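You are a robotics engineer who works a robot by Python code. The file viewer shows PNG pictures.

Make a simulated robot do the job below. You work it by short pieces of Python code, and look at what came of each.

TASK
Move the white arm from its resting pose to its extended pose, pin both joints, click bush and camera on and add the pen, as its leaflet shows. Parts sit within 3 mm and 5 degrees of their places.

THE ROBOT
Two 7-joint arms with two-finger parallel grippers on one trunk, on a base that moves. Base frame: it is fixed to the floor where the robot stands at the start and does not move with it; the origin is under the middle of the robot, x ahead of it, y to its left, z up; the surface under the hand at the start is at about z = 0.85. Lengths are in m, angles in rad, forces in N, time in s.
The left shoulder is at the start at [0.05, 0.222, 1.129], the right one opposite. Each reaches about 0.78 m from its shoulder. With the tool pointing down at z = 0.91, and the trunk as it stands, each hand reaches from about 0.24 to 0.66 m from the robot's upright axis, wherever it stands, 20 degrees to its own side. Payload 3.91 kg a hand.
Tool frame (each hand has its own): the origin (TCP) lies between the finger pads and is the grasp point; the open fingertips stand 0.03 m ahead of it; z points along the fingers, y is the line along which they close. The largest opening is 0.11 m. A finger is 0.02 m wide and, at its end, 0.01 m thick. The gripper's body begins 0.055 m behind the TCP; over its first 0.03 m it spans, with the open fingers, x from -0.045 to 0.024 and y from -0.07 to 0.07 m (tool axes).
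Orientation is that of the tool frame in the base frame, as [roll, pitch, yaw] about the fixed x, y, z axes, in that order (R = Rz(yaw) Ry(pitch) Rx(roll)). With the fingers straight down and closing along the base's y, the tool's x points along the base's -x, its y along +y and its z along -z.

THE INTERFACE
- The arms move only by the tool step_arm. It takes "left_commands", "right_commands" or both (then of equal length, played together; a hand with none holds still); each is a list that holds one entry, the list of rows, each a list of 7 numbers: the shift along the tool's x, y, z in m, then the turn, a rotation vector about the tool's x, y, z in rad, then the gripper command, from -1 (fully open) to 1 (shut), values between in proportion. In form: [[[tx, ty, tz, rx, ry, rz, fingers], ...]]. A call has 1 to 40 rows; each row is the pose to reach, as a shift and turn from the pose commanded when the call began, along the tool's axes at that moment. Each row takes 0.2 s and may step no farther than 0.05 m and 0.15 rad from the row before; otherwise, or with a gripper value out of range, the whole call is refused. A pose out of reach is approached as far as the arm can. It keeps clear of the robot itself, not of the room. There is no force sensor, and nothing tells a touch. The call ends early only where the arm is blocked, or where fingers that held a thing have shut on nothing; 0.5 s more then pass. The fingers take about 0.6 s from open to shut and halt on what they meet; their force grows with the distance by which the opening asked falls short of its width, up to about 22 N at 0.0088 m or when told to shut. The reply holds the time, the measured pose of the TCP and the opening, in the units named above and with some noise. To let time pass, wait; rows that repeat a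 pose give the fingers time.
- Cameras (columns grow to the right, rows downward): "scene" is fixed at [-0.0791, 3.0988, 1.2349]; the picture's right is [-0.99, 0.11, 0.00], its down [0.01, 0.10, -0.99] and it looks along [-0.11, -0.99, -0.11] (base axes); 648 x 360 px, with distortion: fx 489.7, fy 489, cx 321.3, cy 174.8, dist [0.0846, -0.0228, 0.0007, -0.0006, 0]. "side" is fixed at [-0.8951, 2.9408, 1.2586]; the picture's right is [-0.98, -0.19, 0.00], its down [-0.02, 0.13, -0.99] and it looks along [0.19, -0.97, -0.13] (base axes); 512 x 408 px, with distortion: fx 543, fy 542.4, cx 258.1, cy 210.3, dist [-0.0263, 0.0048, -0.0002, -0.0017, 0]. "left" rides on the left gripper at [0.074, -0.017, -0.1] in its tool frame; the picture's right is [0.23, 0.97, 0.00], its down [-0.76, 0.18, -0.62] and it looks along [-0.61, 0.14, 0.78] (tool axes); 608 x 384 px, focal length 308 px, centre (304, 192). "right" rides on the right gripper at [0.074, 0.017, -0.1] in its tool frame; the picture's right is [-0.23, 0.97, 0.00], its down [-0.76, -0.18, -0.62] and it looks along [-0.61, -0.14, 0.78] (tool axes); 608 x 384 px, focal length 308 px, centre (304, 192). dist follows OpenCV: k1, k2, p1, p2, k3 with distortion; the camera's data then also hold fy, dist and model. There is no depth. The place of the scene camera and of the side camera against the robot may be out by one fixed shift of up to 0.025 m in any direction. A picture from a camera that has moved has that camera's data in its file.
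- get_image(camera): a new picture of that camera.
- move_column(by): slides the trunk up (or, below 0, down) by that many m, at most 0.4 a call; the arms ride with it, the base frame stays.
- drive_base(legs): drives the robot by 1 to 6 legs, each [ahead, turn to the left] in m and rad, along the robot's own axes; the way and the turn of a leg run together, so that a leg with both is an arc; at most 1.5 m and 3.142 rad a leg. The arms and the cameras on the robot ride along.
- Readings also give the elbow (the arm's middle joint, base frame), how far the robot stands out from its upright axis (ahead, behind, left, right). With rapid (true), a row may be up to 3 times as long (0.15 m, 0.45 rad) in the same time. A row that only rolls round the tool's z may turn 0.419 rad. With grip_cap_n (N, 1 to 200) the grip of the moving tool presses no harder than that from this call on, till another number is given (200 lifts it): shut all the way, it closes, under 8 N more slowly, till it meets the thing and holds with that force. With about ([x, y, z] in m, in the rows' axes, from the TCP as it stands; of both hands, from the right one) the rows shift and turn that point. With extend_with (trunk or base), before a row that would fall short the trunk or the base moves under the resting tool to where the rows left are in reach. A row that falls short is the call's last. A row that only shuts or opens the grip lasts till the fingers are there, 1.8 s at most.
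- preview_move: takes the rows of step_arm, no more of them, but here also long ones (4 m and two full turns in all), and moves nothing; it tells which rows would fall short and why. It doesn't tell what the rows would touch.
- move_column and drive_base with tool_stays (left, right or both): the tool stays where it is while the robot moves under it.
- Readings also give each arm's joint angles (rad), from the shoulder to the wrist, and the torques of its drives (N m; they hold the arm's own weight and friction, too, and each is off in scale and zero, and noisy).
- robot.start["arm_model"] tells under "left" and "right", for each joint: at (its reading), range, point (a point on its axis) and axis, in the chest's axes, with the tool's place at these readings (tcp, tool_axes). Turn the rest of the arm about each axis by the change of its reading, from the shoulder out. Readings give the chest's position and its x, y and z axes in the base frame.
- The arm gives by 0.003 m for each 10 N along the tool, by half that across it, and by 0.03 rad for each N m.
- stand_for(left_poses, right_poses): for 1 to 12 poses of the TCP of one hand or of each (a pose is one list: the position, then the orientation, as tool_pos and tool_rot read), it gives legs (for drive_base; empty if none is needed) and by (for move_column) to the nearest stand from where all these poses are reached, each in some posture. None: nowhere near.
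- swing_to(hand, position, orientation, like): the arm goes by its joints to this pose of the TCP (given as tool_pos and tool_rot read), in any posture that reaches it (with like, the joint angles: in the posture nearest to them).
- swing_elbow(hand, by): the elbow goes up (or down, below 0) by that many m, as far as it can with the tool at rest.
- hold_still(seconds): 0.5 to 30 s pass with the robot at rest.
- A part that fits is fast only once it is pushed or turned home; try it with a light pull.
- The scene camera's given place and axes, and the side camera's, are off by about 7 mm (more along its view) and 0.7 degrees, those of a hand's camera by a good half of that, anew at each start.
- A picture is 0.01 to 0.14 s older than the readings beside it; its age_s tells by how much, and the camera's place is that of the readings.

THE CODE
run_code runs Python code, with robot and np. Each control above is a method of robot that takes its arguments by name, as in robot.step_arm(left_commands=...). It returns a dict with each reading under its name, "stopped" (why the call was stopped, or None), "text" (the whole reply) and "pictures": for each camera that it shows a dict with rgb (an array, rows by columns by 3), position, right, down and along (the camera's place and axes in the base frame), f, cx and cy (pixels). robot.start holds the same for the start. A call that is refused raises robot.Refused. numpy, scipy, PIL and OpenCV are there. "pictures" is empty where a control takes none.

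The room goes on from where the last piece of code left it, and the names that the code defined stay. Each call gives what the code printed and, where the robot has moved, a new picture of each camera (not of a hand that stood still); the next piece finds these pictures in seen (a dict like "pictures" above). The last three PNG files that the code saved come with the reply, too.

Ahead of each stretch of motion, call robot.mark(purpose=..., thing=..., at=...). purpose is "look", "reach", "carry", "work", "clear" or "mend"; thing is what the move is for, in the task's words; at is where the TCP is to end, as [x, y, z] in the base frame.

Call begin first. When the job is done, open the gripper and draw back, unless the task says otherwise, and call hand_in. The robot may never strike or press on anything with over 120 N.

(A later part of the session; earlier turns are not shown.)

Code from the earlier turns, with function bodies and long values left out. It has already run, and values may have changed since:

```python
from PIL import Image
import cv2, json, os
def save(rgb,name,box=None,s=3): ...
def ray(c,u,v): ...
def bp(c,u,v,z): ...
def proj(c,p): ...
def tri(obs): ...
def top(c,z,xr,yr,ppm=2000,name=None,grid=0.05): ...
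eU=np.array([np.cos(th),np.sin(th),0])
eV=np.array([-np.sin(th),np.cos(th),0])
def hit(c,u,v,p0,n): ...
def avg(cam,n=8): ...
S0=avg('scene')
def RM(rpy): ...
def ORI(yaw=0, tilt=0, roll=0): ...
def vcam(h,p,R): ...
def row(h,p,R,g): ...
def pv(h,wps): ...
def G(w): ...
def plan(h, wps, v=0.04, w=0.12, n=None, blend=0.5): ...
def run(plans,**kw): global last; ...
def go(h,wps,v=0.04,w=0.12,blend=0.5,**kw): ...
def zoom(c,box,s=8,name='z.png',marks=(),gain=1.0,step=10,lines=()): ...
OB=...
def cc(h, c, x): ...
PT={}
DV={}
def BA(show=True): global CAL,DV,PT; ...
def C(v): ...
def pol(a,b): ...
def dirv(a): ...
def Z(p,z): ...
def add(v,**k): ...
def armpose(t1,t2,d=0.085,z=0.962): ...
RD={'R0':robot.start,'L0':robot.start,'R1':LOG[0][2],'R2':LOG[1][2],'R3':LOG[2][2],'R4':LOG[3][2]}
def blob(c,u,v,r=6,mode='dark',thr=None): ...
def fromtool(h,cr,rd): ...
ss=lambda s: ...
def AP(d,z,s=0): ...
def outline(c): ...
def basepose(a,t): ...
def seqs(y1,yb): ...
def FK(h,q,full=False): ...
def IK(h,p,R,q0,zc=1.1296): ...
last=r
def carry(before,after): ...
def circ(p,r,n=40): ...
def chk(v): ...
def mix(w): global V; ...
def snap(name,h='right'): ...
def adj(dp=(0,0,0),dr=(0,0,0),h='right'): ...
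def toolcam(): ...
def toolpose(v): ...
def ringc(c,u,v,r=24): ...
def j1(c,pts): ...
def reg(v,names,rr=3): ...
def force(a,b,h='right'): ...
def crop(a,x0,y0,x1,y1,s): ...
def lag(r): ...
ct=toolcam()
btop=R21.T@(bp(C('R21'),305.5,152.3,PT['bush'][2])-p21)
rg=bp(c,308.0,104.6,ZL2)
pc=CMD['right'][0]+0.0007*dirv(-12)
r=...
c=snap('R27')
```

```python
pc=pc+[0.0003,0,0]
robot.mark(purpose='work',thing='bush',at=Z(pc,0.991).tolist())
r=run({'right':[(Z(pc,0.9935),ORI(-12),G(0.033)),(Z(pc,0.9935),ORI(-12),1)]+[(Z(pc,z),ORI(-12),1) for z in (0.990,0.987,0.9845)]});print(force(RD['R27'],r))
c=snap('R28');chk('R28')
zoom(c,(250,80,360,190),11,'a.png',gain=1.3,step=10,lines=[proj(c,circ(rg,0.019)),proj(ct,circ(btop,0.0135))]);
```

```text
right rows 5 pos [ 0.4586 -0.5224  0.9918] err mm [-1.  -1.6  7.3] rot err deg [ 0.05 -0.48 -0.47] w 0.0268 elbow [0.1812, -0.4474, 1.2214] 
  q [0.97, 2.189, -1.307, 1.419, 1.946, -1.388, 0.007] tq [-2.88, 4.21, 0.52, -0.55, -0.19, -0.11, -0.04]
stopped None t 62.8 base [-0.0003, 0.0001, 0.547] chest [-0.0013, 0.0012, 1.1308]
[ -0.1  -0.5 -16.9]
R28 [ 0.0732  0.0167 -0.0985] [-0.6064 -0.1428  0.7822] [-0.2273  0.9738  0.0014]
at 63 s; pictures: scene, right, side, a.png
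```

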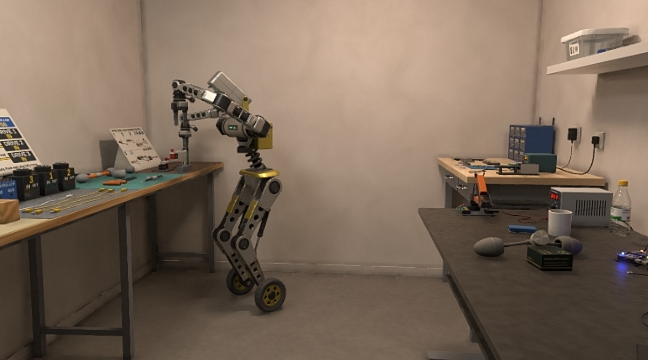

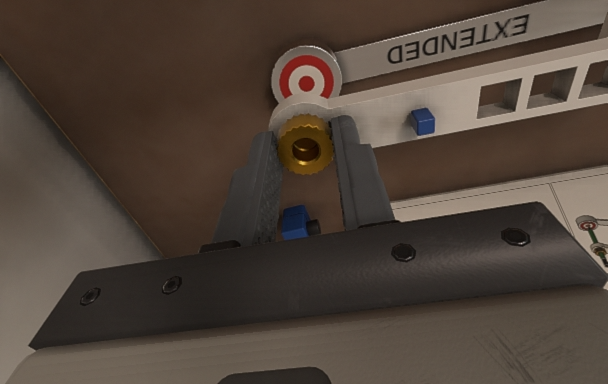

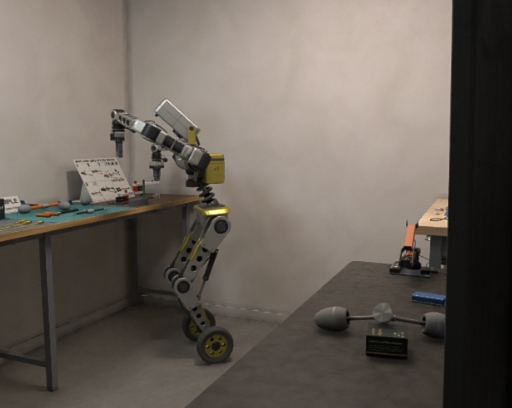

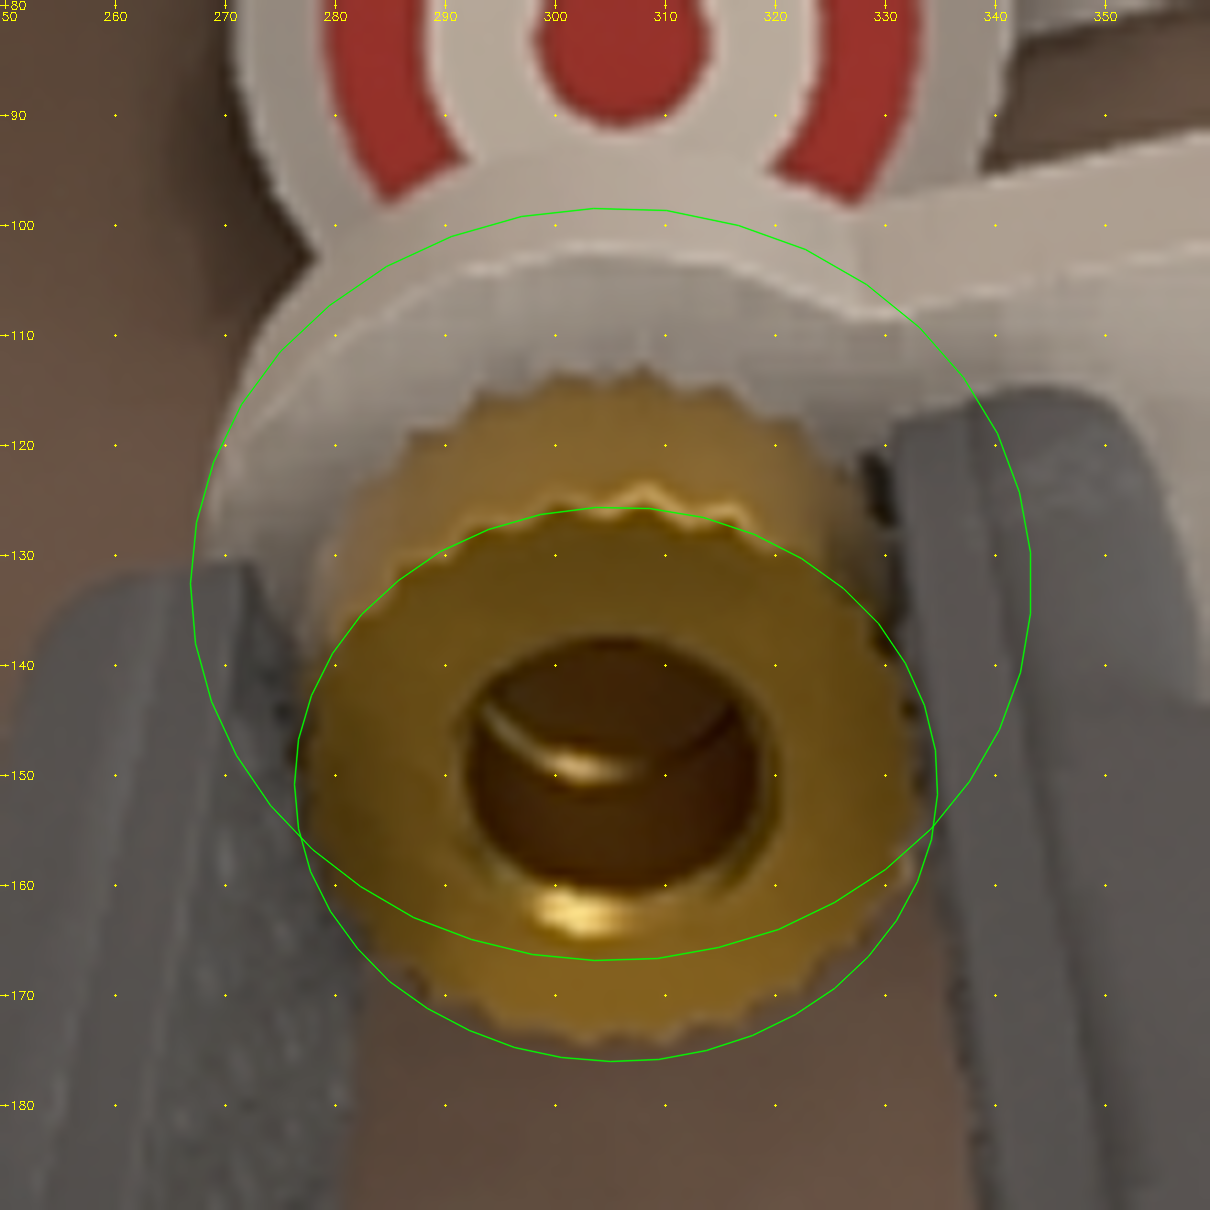

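```python
r=run({'right':[(Z(pc,z),ORI(-12),1) for z in (0.991,0.994,0.9952)]});print(force(RD['R27'],r))
c=snap('R29');chk('R29')
zoom(c,(250,80,360,190),11,'a.png',gain=1.3,step=10,lines=[proj(c,circ(rg,0.019)),proj(ct,circ(btop,0.0135))]);
```

```text
right rows 3 pos [ 0.4585 -0.523   0.9884] err mm [-1.1 -2.2 -6.8] rot err deg [ 0.03 -0.01 -0.41] w 0.0264 elbow [0.1857, -0.4452, 1.2238] 
  q [0.967, 2.19, -1.299, 1.421, 1.946, -1.396, 0.007] tq [-2.16, 8.91, 7.21, -3.32, -0.22, -0.23, -0.11]
stopped None t 63.5 base [-0.0003, 0.0001, 0.547] chest [0.0001, -0.0011, 1.1299]
[-0.5 -0.4  6.5]
R29 [ 0.0741  0.0174 -0.1013] [-0.6076 -0.1376  0.7823] [-0.225   0.9743 -0.0033]
at 64 s; pictures: scene, side, a.png
```

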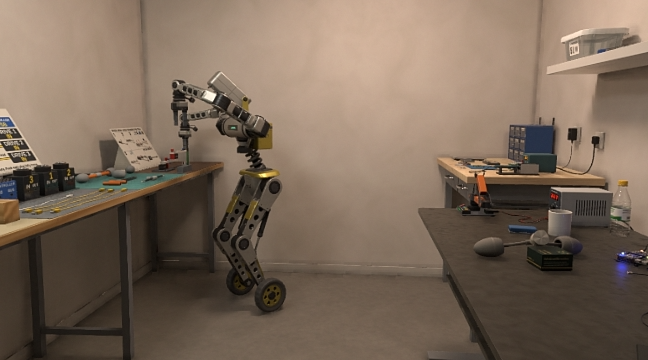

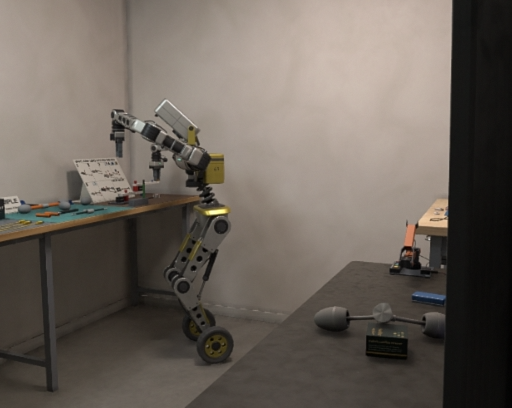

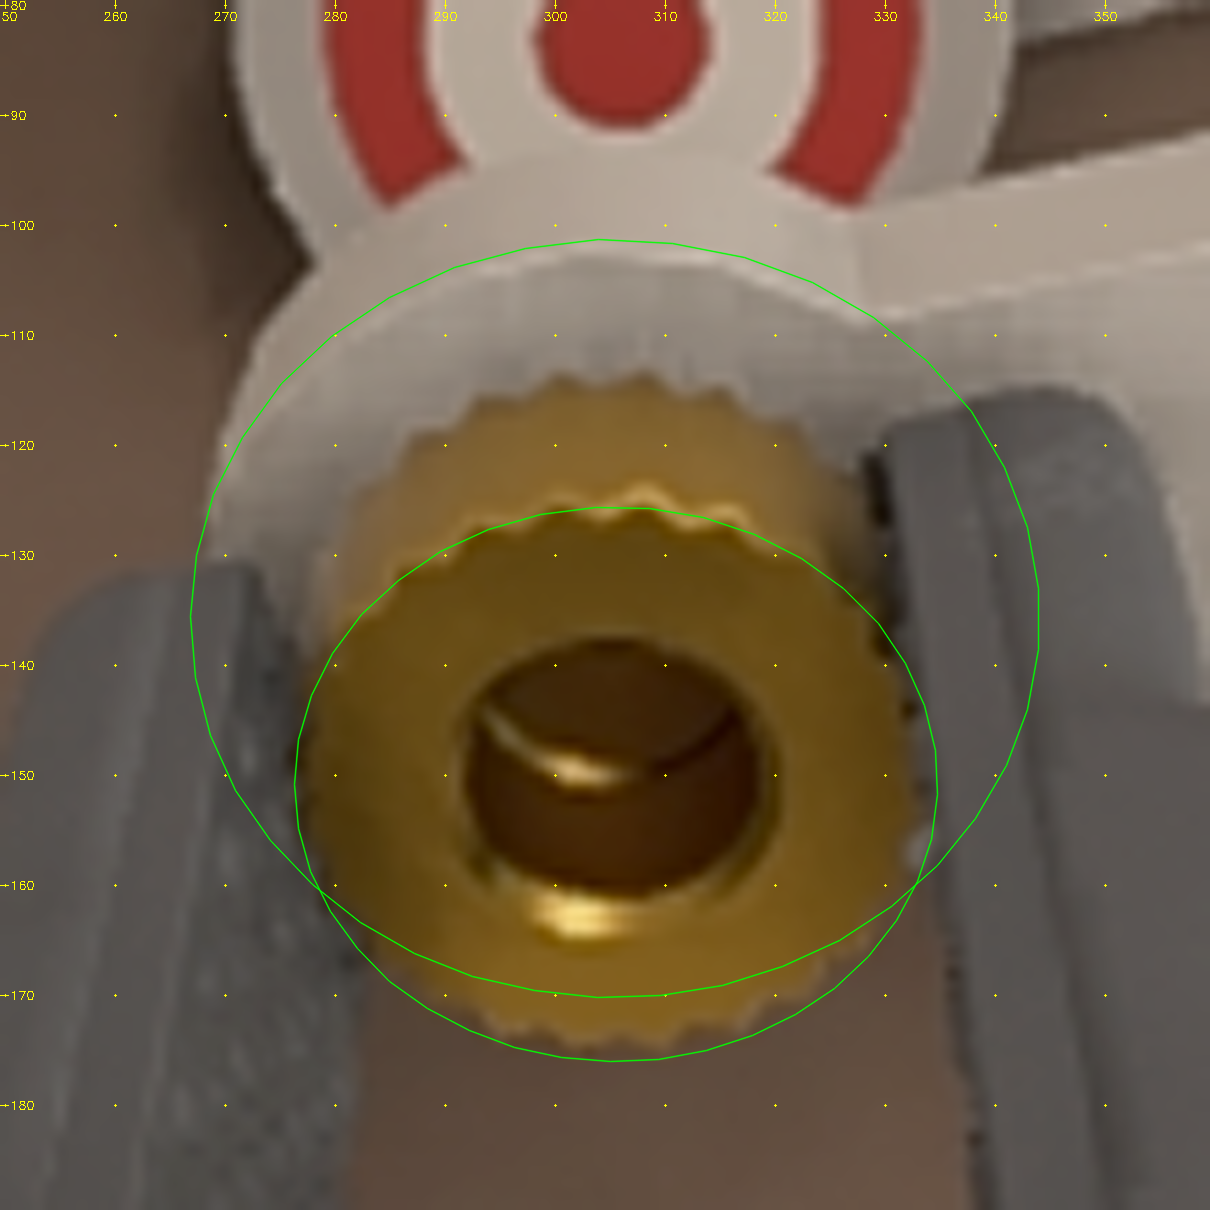

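```python
def regtext(v,ref='R22',zt=0.8528,pts=('tD2','tD1','tX'),rad=0.014):
    # match the strip's lettering between rectified views
    for n in pts:
        p=PT[n];xr=(p[0]-rad*0.55,p[0]+rad*0.55);yr=(p[1]-rad,p[1]+rad);m=0.005
        o=[x for x in OB[n] if x[0]==ref][0];p0=bp(C(ref),o[1],o[2],zt)
        a=top(C(ref),zt,xr,yr,8000,grid=0)[...,1].astype(np.float32);b=top(C(v),zt,(xr[0]-m,xr[1]+m),(yr[0]-m,yr[1]+m),8000,grid=0)[...,1].astype(np.float32)
        res=cv2.matchTemplate(b,a,cv2.TM_CCOEFF_NORMED);_,mx,_,(j,i)=cv2.minMaxLoc(res)
        q=p0+[m-i/8000,m-j/8000,0]
        if mx>0.7: add(v,**{n:tuple(proj(C(v),q))})
        print(v,n,round(mx,2),((q-p0)*1e3).round(1))
regtext('R29');add('R29',tg=blob(C('R29'),306,83.5,11,'red',thr=0.8))
regtext('R27');
BA(show=['tg']);c=C('R29');print(toolpose('R29')[0],toolpose('R27')[0],(DV['R29']*1e3).round(1))
for z in (0.967,0.968,0.969):
    bt=bp(c,305.3,149.6,z);print(z,bt,((PT['tg']-bt)@dirv(-12.2)*1e3).round(1),((PT['tg']-bt)@dirv(-102.2)*1e3).round(1))
```

```text
R29 tD2 0.96 [-1.1 -0.2  0. ]
R29 tD1 0.95 [-1.1 -0.4  0. ]
R29 tX 0.98 [-1.1 -0.6  0. ]
R27 tD2 0.97 [ 0.1 -0.2  0. ]
R27 tD1 0.95 [ 0.1 -0.2  0. ]
R27 tX 0.98 [ 0.1 -0.3  0. ]
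cost 50.6 n 195 {'left': array([-0.9, -0.8,  0.3,  1.7,  3. , -5.5]), 'right': array([ 0.3,  2. , -2.6, -1. , -2.6, -4.9])} [0.0096 0.0301]
tg [ 0.4615 -0.5232  0.8689] [('R3', 0.2, 0.3), ('R1', 0.0, 0.2), ('R16', -0.2, 0.1), ('R22', 0.0, -0.4), ('R29', -0.2, -0.0)]
[ 0.45902512 -0.52213693  0.98938866] [ 0.45788567 -0.52250246  0.99246591] [ 0.2  0.5  0.  -0.6  0.3  0.4]
0.967 [ 0.45835078 -0.52235719  0.967     ] 3.2 0.1
0.968 [ 0.45780968 -0.52210432  0.968     ] 3.8 0.3
0.969 [ 0.45726857 -0.52185145  0.969     ] 4.4 0.4
at 64 s; pictures: none, as the robot has not moved
```

```python
pq=Z(pc,0.9925)+0.0036*dirv(-12.2)
robot.mark(purpose='work',thing='white arm',at=pq.tolist())
r=run({'right':[(Z(pc,0.993),ORI(-12),1),(Z((pc+pq)/2,0.9925),ORI(-12),1),(pq,ORI(-12),1)]});print(force(RD['R27'],r))
c=snap('R30');regtext('R30');u,v=proj(c,PT['tg']);add('R30',tg=blob(c,u,v,11,'red',thr=0.8));BA(show=['tg','ca','cb','cc','cd']);c=C('R30');print(toolpose('R30')[0])
bt=bp(c,305.3,149.6,0.968);print(bt,((PT['tg']-bt)@dirv(-12.2)*1e3).round(1))
zoom(c,(250,50,450,250),6,'a.png',gain=1.3,step=10,lines=[proj(c,circ(Z(PT['tg'],0.968),0.0135))]);
cm=np.mean([PT[k] for k in ('ca','cb','cc','cd')],0);stud=np.array([0.4728,-0.469,0.968])
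def campose(ctr,zb,yaw,tilt):
    R=ORI(yaw,tilt);tip=Z(ctr,zb+0.012)+0.011*np.tan(np.radians(tilt))*dirv(yaw);return tip-0.03*R[:,2],R
for tl in (22,30):
    print(tl);pv('right',[(Z(pq,1.03),ORI(-15),0),([0.53,-0.54,1.03],ORI(-60,tl*0.7),0),(*campose(cm,0.93,-99,tl),0),(*campose(cm,0.849,-99,tl),0),(*campose(cm,0.95,-99,tl),0),([0.54,-0.54,1.05],ORI(-10,tl),0),(*campose(stud,1.0,78,tl),0),(*campose(stud,0.95,78,tl),0)])
```

```text
right rows 3 pos [ 0.4622 -0.5224  0.9916] err mm [-1.  -0.9 -0.9] rot err deg [ 0.25 -0.11  0.05] w 0.0264 elbow [0.1861, -0.4461, 1.2232] 
  q [0.963, 2.175, -1.293, 1.401, 1.946, -1.4, 0.0] tq [-1.72, 8.52, 6.07, -2.65, -0.12, -0.01, 0.1]
stopped None t 64.9 base [-0.0003, 0.0001, 0.547] chest [-0.0002, -0.0008, 1.1303]
[ 0.5 -0.2  2.2]
R30 tD2 0.97 [-0.5  0.6  0. ]
R30 tD1 0.95 [-0.5  0.6  0. ]
R30 tX 0.98 [-0.4  0.7  0. ]
cost 53.0 n 203 {'left': array([-0.9, -0.8,  0.3,  1.7,  3. , -5.4]), 'right': array([ 0.4,  2. , -2.5, -0.9, -2.7, -4.8])} [0.0096 0.0301]
tg [ 0.4614 -0.5232  0.8689] [('R3', 0.2, 0.3), ('R1', 0.0, 0.2), ('R16', -0.1, 0.1), ('R22', -0.1, -0.3), ('R29', -0.3, 0.1), ('R30', 0.2, -0.2)]
ca [ 0.5792 -0.6055  0.883 ] [('R3', 0.0, 0.0), ('R1', -0.0, 0.2), ('R16', -0.1, -0.2)]
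cb [ 0.5827 -0.5838  0.883 ] [('R3', -0.0, 0.3), ('R1', -0.1, -0.1), ('R16', 0.0, -0.3)]
cc [ 0.6101 -0.5881  0.8819] [('R3', -0.0, -0.0), ('R1', -0.0, -0.5), ('R16', 0.1, 0.4)]
cd [ 0.6063 -0.6097  0.8835] [('R3', 0.2, -0.0), ('R1', -0.0, 0.0), ('R16', -0.3, 0.0)]
[ 0.46216976 -0.52311158  0.99073707]
[ 0.46169067 -0.52339598  0.968     ] -0.3
22
every row is in reach
30
every row is in reach
at 65 s; pictures: scene, right, side, a.png
```

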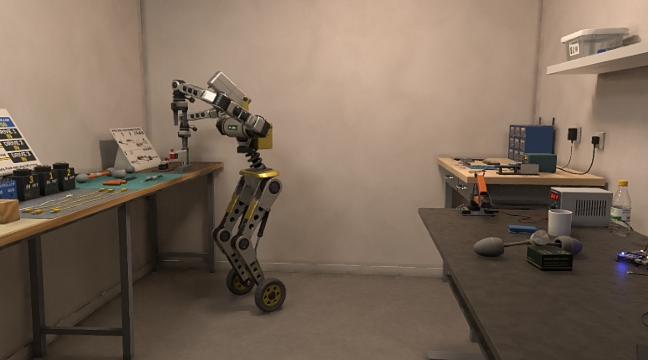

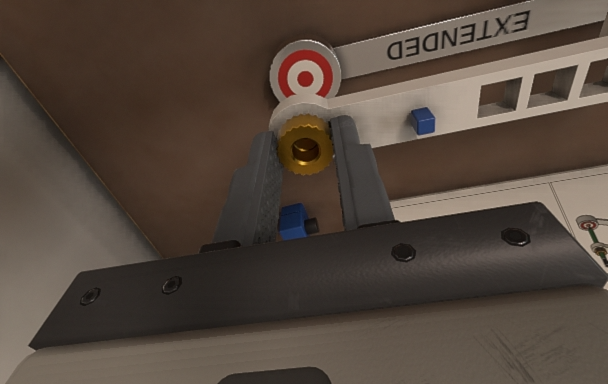

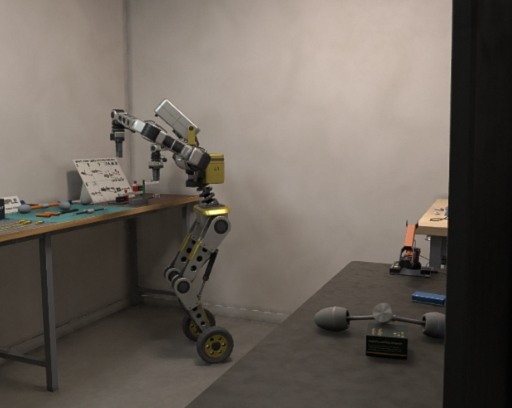

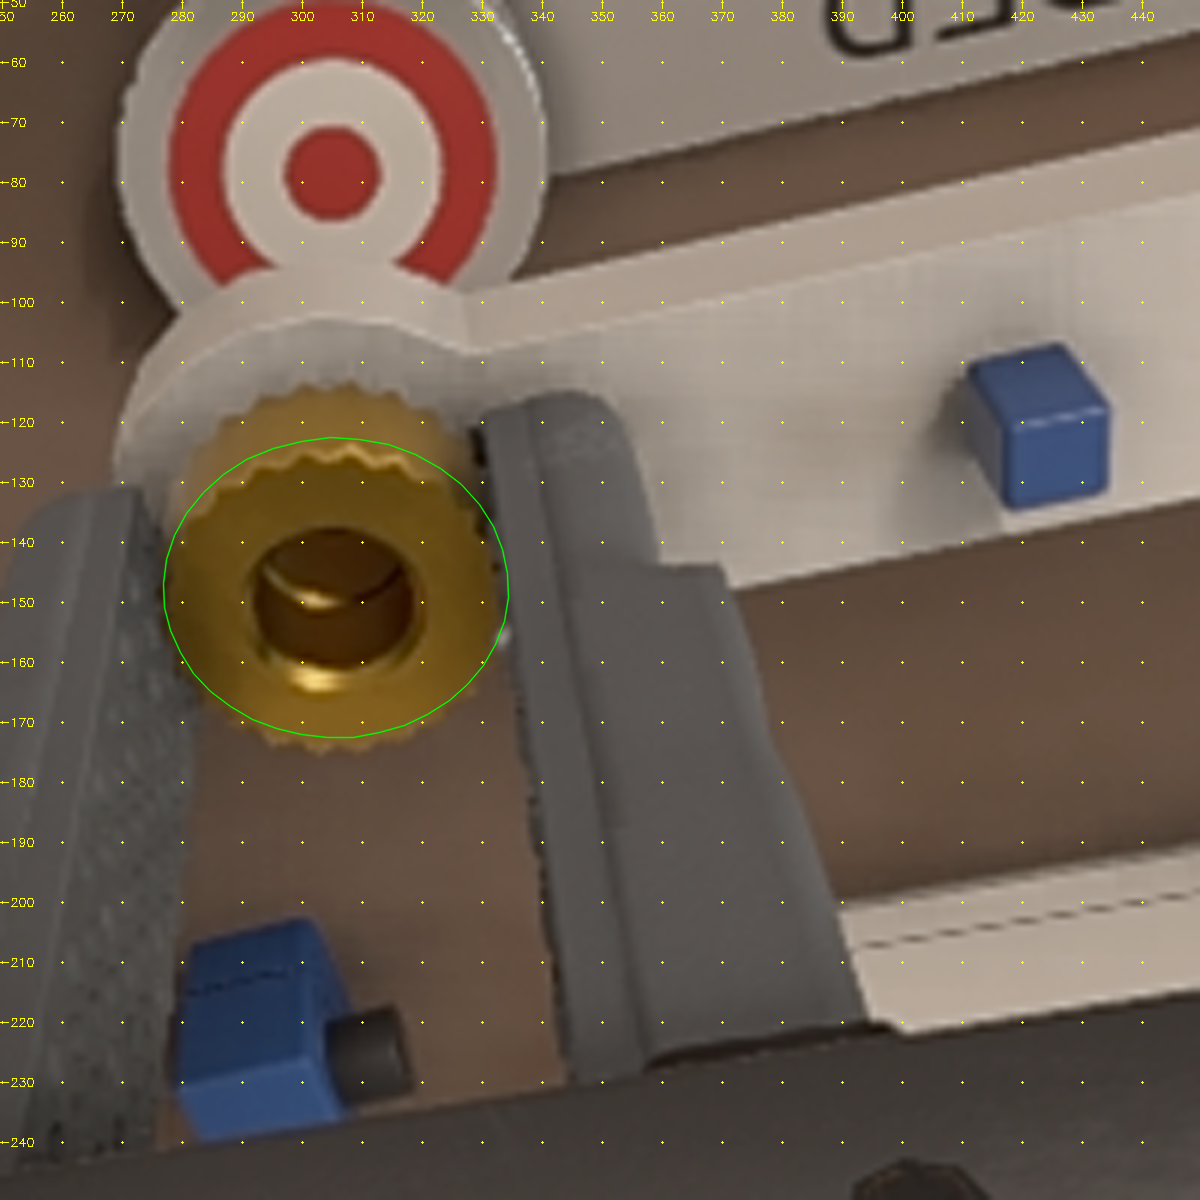

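```python
c=C('R30')
print('stud',[ (z,bp(c,426,126.3,z).round(4)) for z in (0.967,0.968,0.969)],'base near edge',bp(c,418.7,108.3,0.958).round(4),'size',np.linalg.norm(bp(c,417.3,127,0.968)-bp(c,434.6,124.5,0.968)))
BR,e=tri([(C('R1'),267.2,191.6),(C('R16'),177.5,215.2),(C('R3'),127.7,210.8),(C('R5'),517,123.5)]);print(BR,e)
E1=hit(C('R2'),148,186,BR,eV);E2=hit(C('R2'),105,0,BR,eV);E3=hit(C('R5'),542,0,BR,eV)
for E in (E1,E2,E3): print(E,(E-BR)@eU,(E-BR)[2],np.degrees(np.arctan2((E-BR)@eU,(E-BR)[2])))
print(tri([(C('R2'),264,22),(C('R22'),568,221)]),tri([(C('R1'),364.1,212),(C('R22'),557.5,198)]))
def housing(p,R):
    v=vcam('right',p,R);return np.array([v['position']+a*0.022*v['right']+b*0.022*v['down']+d*v['along'] for a in(-1,1) for b in (-1,1) for d in (0.003,-0.025)])
for tl in (0,10,14,18,22):
    p,R=campose(cm,0.849,-99,tl);Hh=housing(p,R)-BR
    k=(E3-BR)@eU/(E3-BR)[2]
    cl=np.hypot(np.maximum((k*Hh[:,2]-Hh@eU)/np.hypot(1,k),0),np.maximum(-Hh@eV,0))
    print(tl,'clear',cl.min().round(3),((k*Hh[:,2]-Hh@eU)/np.hypot(1,k)).min().round(3),(Hh@eV).max().round(3));pv('right',[(Z(pq,1.03),ORI(-15),0),([0.53,-0.54,1.03],ORI(-60,tl*0.7),0),(*campose(cm,0.93,-99,tl),0),(p,R,0),(*campose(cm,0.95,-99,tl),0)])
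```

```text
stud [(0.967, array([ 0.4742, -0.4693,  0.967 ])), (0.968, array([ 0.4735, -0.4695,  0.968 ])), (0.969, array([ 0.4729, -0.4697,  0.969 ]))] base near edge [ 0.4692 -0.469   0.958 ] size 0.007504066948501737
[ 0.61330585 -0.5116529   0.85193306] [array([-0.3,  0.6]), array([-0.1,  0. ]), array([0.3, 0.3]), array([-2. , -0.8])]
[ 0.74254994 -0.53959646  1.06892091] 0.1322304039579743 0.21698784424260198 31.357746891729548
[ 0.63527505 -0.51640281  0.88689581] 0.022476828357933833 0.03496274940360611 32.73612511932594
[ 0.80042135 -0.5521087   0.53733048] 0.19143898664486003 -0.31460258134393193 148.67904659983796
(array([ 0.68023137, -0.35121137,  0.92213078]), [array([ 0. , -0.1]), array([0. , 0.1])]) (array([ 0.67453777, -0.34548096,  0.89596559]), [array([0. , 0.3]), array([-0.1, -0.6])])
0 clear 0.0 -0.118 0.023
right hand would fall short: row 3, 4, 5 (row 3: the arm is stretched; short by 0.047 m and 0.314 rad; no clear posture reaches the last pose from here; it does with the tool turned by [-0.087, -0.524, 0.0] rad about the base axes; with extend_with the robot looks for a place from which the rows are in reach)
10 clear 0.0 -0.109 0.043
right hand would fall short: row 3, 4, 5 (row 3: the arm is stretched; short by 0.015 m and 0.105 rad; no clear posture reaches the last pose from here; it does with the tool turned by [-0.087, -0.506, 0.087] rad about the base axes; with extend_with the robot looks for a place from which the rows are in reach)
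14 clear 0.0 -0.105 0.05
right hand would fall short: row 4 (row 4: the arm is stretched; short by 0.021 m and 0.0 rad; another posture of the arm reaches the last pose; with extend_with the robot looks for a place from which the rows are in reach)
18 clear 0.0 -0.101 0.056
every row is in reach
22 clear 0.0 -0.096 0.061
every row is in reach
at 65 s; pictures: scene, side
```

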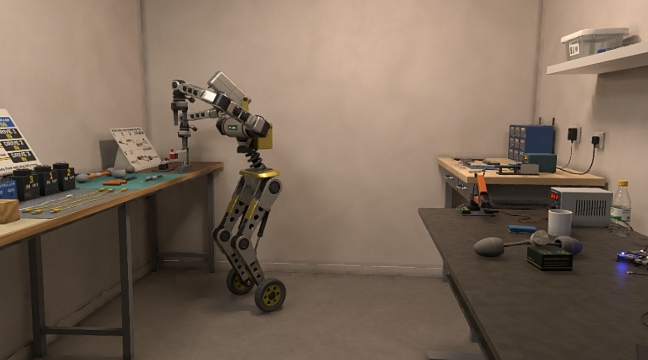

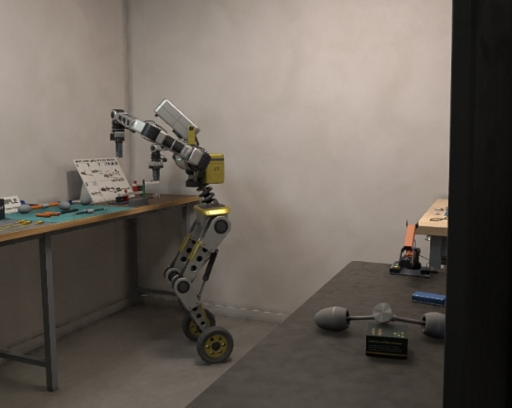

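```python
k=0.60
for X in (np.array([0.68023,-0.35121,0.92213]),np.array([0.67454,-0.34548,0.89597])): print((X-BR)@eU/(X-BR)[2])
def body(p,R): return np.array([p+R@[x,y,z] for x in (-0.045,0.026) for y in (-0.056,0.056) for z in (-0.055,-0.1)])
for tl in (18,20,22):
    p,R=campose(cm,0.849,-99,tl)
    for nm,Hh in (('cam',housing(p,R)-BR),('body',body(p,R)-BR)):
        cl=np.hypot(np.maximum((k*Hh[:,2]-Hh@eU)/np.hypot(1,k),0),np.maximum(-Hh@eV,0))
        print(tl,nm,'clear',cl.min().round(4))
    b,Rb=basepose(0,31.4);q,e,mg=IK('right',Rb.T@p,Rb.T@R,np.array(last['right_joint angles']));print(p,q.round(2),e)
S2=avg('scene');D2=avg('side')
im=np.hstack([cv2.resize(S0['rgb'][112:152,192:222],None,fx=20,fy=20,interpolation=cv2.INTER_CUBIC),cv2.resize(D2['rgb'][140:180,148:178],None,fx=20,fy=20,interpolation=cv2.INTER_CUBIC)]);Image.fromarray(im).save('b.png')
```

```text
0.4488396519185453
0.5616825951190043
18 cam clear 0.0176
18 body clear 0.0299
[ 0.5954523  -0.59114034  0.8895317 ] [-1.15  1.83  0.    0.46  2.4  -1.13  1.25] 0.0026561537779482224
20 cam clear 0.0156
20 body clear 0.0266
[ 0.59553999 -0.59058671  0.88919078] [-1.15  1.84  0.    0.48  2.36 -1.12  1.28] 0.0006733687600040272
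22 cam clear 0.0136
22 body clear 0.0234
[ 0.59562399 -0.59005634  0.88881552] [-1.11  1.84  0.    0.52  2.26 -1.1   1.34] 3.432059182998403e-05
at 65 s; pictures: b.png
```

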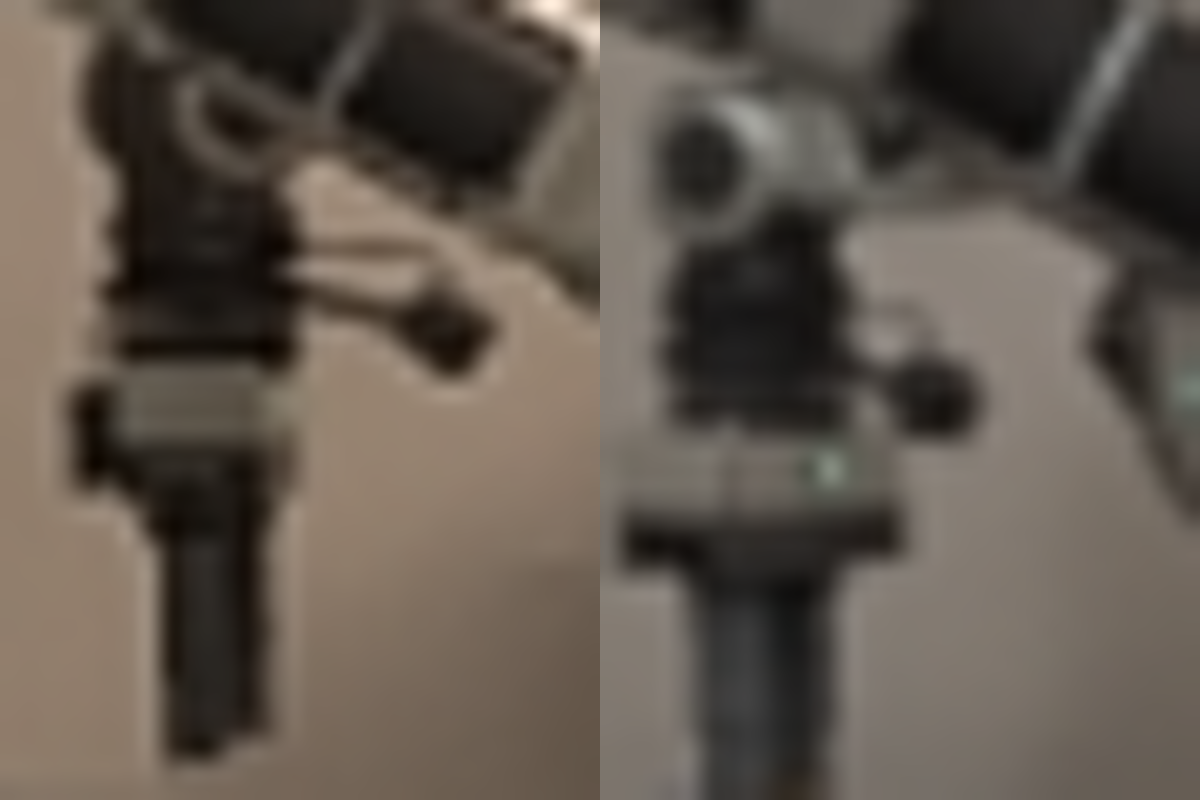

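```python
TL=21;stud=np.array([0.4733,-0.4696,0.968])
pg,Rg=campose(cm,0.849,-99,TL)
robot.mark(purpose='clear',thing='bush',at=Z(pq,1.03).tolist())
r=run({'right':[(pq,ORI(-12),G(0.046))]})
robot.mark(purpose='reach',thing='camera',at=pg.tolist())
r=go('right',[(Z(pq,1.028),ORI(-17,2),G(0.048)),([0.55,-0.565,1.02],ORI(-80,19),G(0.048)),(Z(pg,0.975),Rg,G(0.048)),(Z(pg,0.925),Rg,G(0.048),0.025)],w=0.135)
c=snap('R31');chk('R31')
def box(ctr,yaw,z0,z1,l=0.022,w=0.028):
    cs=[ctr+a*l/2*dirv(yaw)+b*w/2*dirv(yaw+90) for a,b in ((1,1),(1,-1),(-1,-1),(-1,1),(1,1))]
    return [np.array([Z(x,z) for x in cs]) for z in (z0,z1)]
zoom(c,(220,40,400,200),7,'a.png',gain=1.8,step=10,lines=[proj(c,L) for L in box(cm,81,0.849,0.883)]);
```

```text
right rows 1 pos [ 0.4628 -0.5233  0.9905] err mm [-0.4 -1.8 -2. ] rot err deg [ 0.19 -0.1   0.05] w 0.0465 elbow [0.1861, -0.4461, 1.2232] 
  q [0.962, 2.175, -1.292, 1.401, 1.946, -1.401, 0.0] tq [-1.53, 7.27, 5.06, -2.49, -0.11, 0.03, 0.0]
stopped None t 66.2 base [-0.0003, 0.0001, 0.547] chest [-0.0004, -0.0006, 1.1303]
right rows 16 pos [ 0.5947 -0.5928  0.9216] err mm [-0.9 -2.5 -3.4] rot err deg [ 0.03  0.03 -0.17] w 0.0465 elbow [0.3498, -0.3883, 1.0892] 
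  q [0.562, 1.384, -0.169, 0.534, 0.796, -1.531, 1.293] tq [4.01, 13.45, 1.99, 2.0, -0.45, 0.06, 0.0]
stopped None t 70.2 base [-0.0003, 0.0001, 0.547] chest [-0.0014, -0.0002, 1.1284]
R31 [ 0.0727  0.0154 -0.0994] [-0.6075 -0.1406  0.7818] [-0.2275  0.9737 -0.0015]
at 70 s; pictures: scene, right, side, a.png
```

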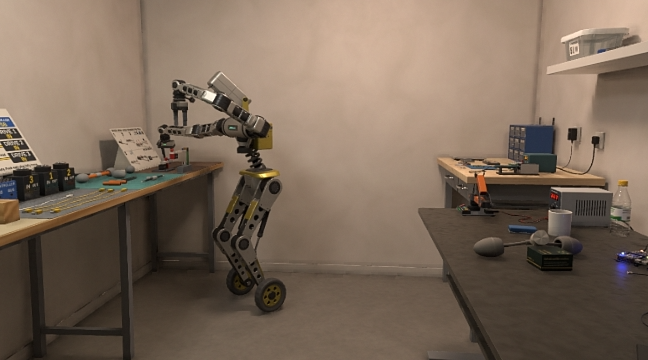

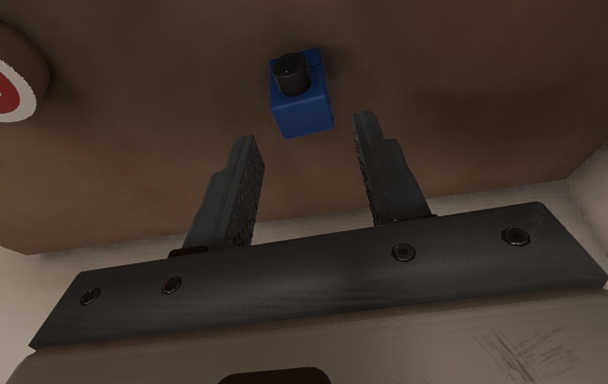

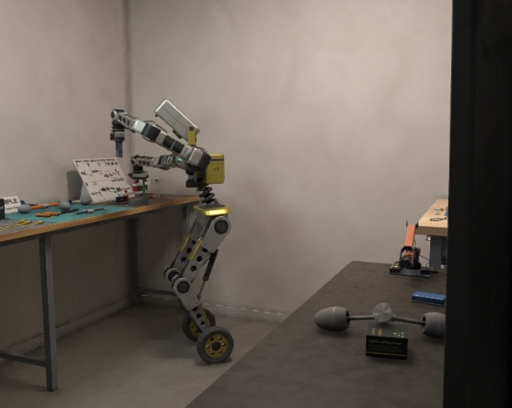

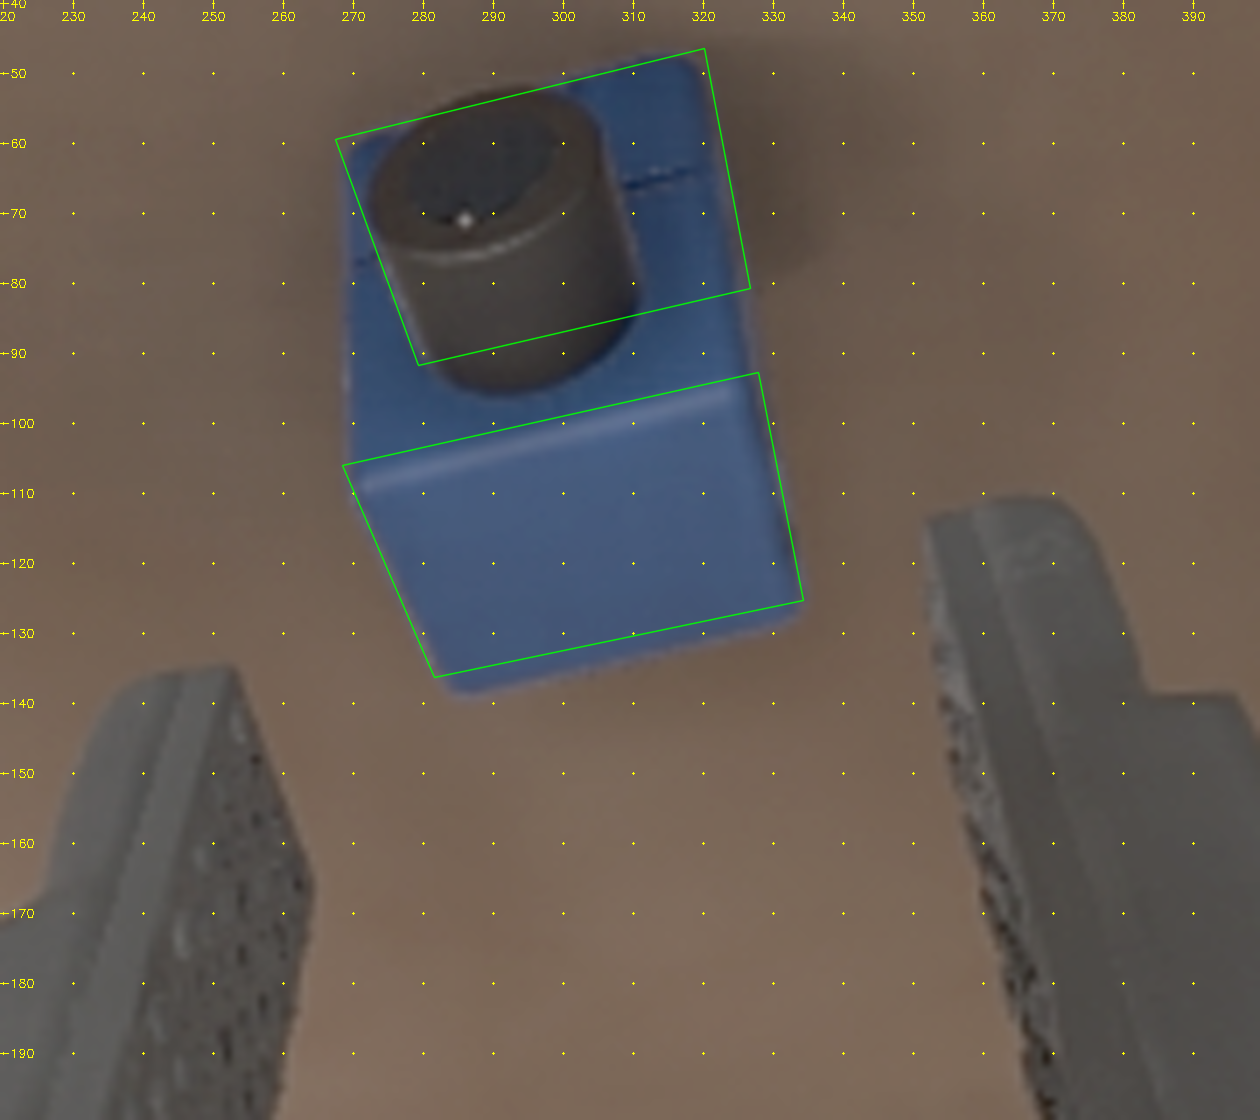

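```python
g=pg+[0.0007,0.0012,0.0025]
r=run({'right':plan('right',[(g,Rg,G(0.039))],v=0.016)+[(g,Rg,1.0)]})
c=snap('R32');chk('R32')
zoom(c,(230,70,390,200),8,'a.png',gain=1.8,step=10,lines=[proj(c,L) for L in box(cm,81,0.849,0.885)]);
```

```text
right rows 5 pos [ 0.596  -0.591   0.8898] err mm [-0.3 -1.9 -1.7] rot err deg [ 0.03  0.03 -0.11] w 0.0273 elbow [0.354, -0.3834, 1.0757] 
  q [0.517, 1.34, -0.162, 0.497, 0.805, -1.464, 1.306] tq [3.19, 14.22, 2.26, 1.88, -0.36, 0.09, 0.1]
stopped None t 71.8 base [-0.0003, 0.0001, 0.547] chest [-0.0014, -0.0002, 1.1284]
R32 [ 0.0729  0.0149 -0.0994] [-0.6062 -0.1417  0.7827] [-2.265e-01  9.740e-01  9.000e-04]
at 72 s; pictures: scene, right, side, a.png
```

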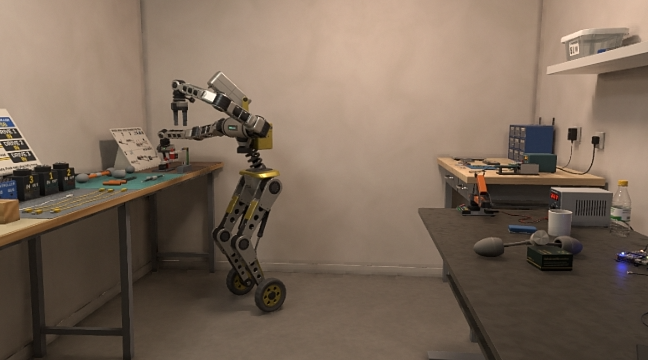

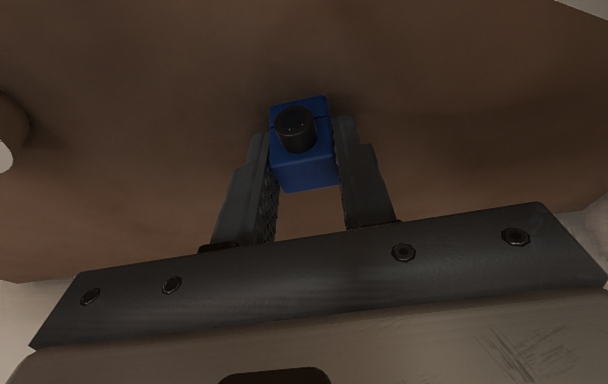

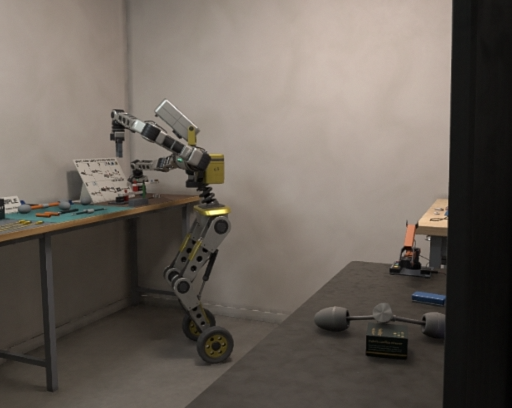

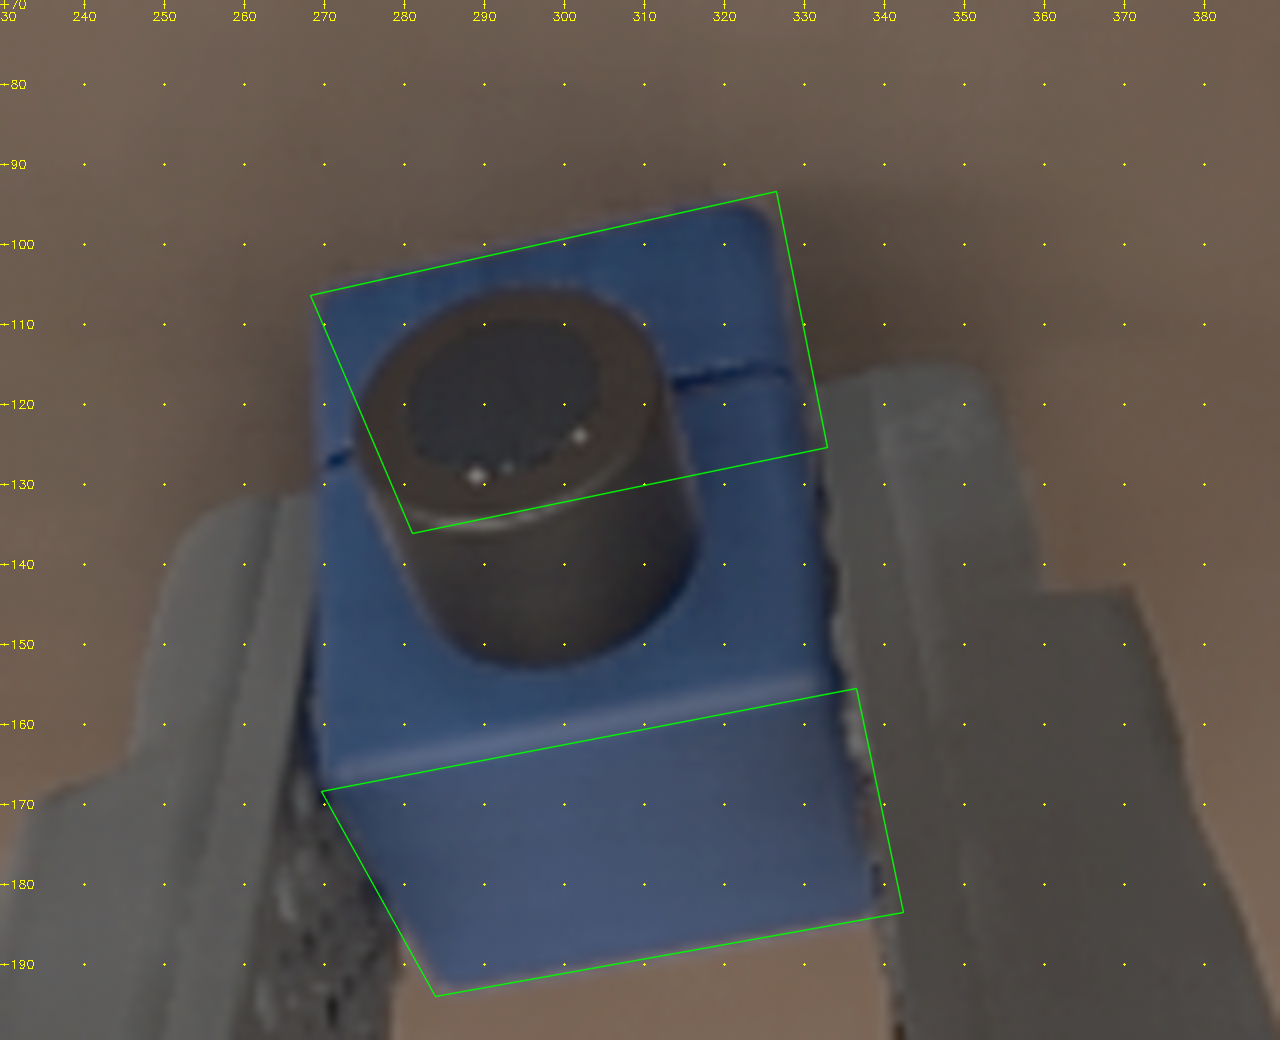

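```python
p32,R32=toolpose('R32');cbot=R32.T@(Z(cm,0.849)-p32);cup=R32.T@[0,0,1];print(cbot*1e3,cup)
cbot[1]=-0.0003
Rp=ORI(77.8,TL);ph=Z(stud,0.984)-Rp@cbot+[0.0007,0.0015,0.0015]
robot.mark(purpose='carry',thing='camera',at=(ph-[0,0,0.026]).tolist())
r=go('right',[(Z(g,0.945),ORI(-96,TL),1,0.03),([0.565,-0.575,1.035],ORI(-40,TL),1),([0.50,-0.505,1.055],ORI(40,TL),1),(Z(ph,1.042),Rp,1),(ph,Rp,1,0.01)],w=0.14)
c=snap('R33');chk('R33');ct=toolcam()
zoom(c,(0,0,608,270),3,'b.png',gain=1.3,step=20,marks=[proj(c,PT[x]) for x in ('tg','tD2','tD1','tX','sc1','sc2','sc3','sc4')]+[proj(c,BR)])
p,R=toolpose('R33')
zoom(c,(220,10,390,200),6,'a.png',gain=1.5,step=10,lines=[proj(c,L) for L in box(stud,77.8,0.958,0.968,0.0075,0.0075)+box(p+R@cbot,77.8,(p+R@cbot)[2],(p+R@cbot)[2]+0.035)+[circ(bt,0.0135)]]);
```

```text
[ 9.29985809 -0.09844722 40.09185649] [-3.57873079e-01 -4.98479083e-04 -9.33770106e-01]
right rows 27 pos [ 0.4711 -0.4741  1.0253] err mm [-1.4 -0.5 -1. ] rot err deg [ 0.15  0.27 -0.24] w 0.0273 elbow [0.182, -0.4541, 1.1859] 
  q [1.182, 2.14, -1.257, 1.319, 2.143, -1.614, -1.576] tq [-1.77, 5.64, 5.47, -1.3, 0.18, 0.06, 0.1]
stopped None t 78.1 base [-0.0003, 0.0001, 0.547] chest [-0.0013, -0.0002, 1.1284]
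R33 [ 0.0748  0.0169 -0.0992] [-0.6075 -0.1407  0.7817] [-0.2256  0.9742 -0.    ]
at 78 s; pictures: scene, right, side, b.png, a.png
```

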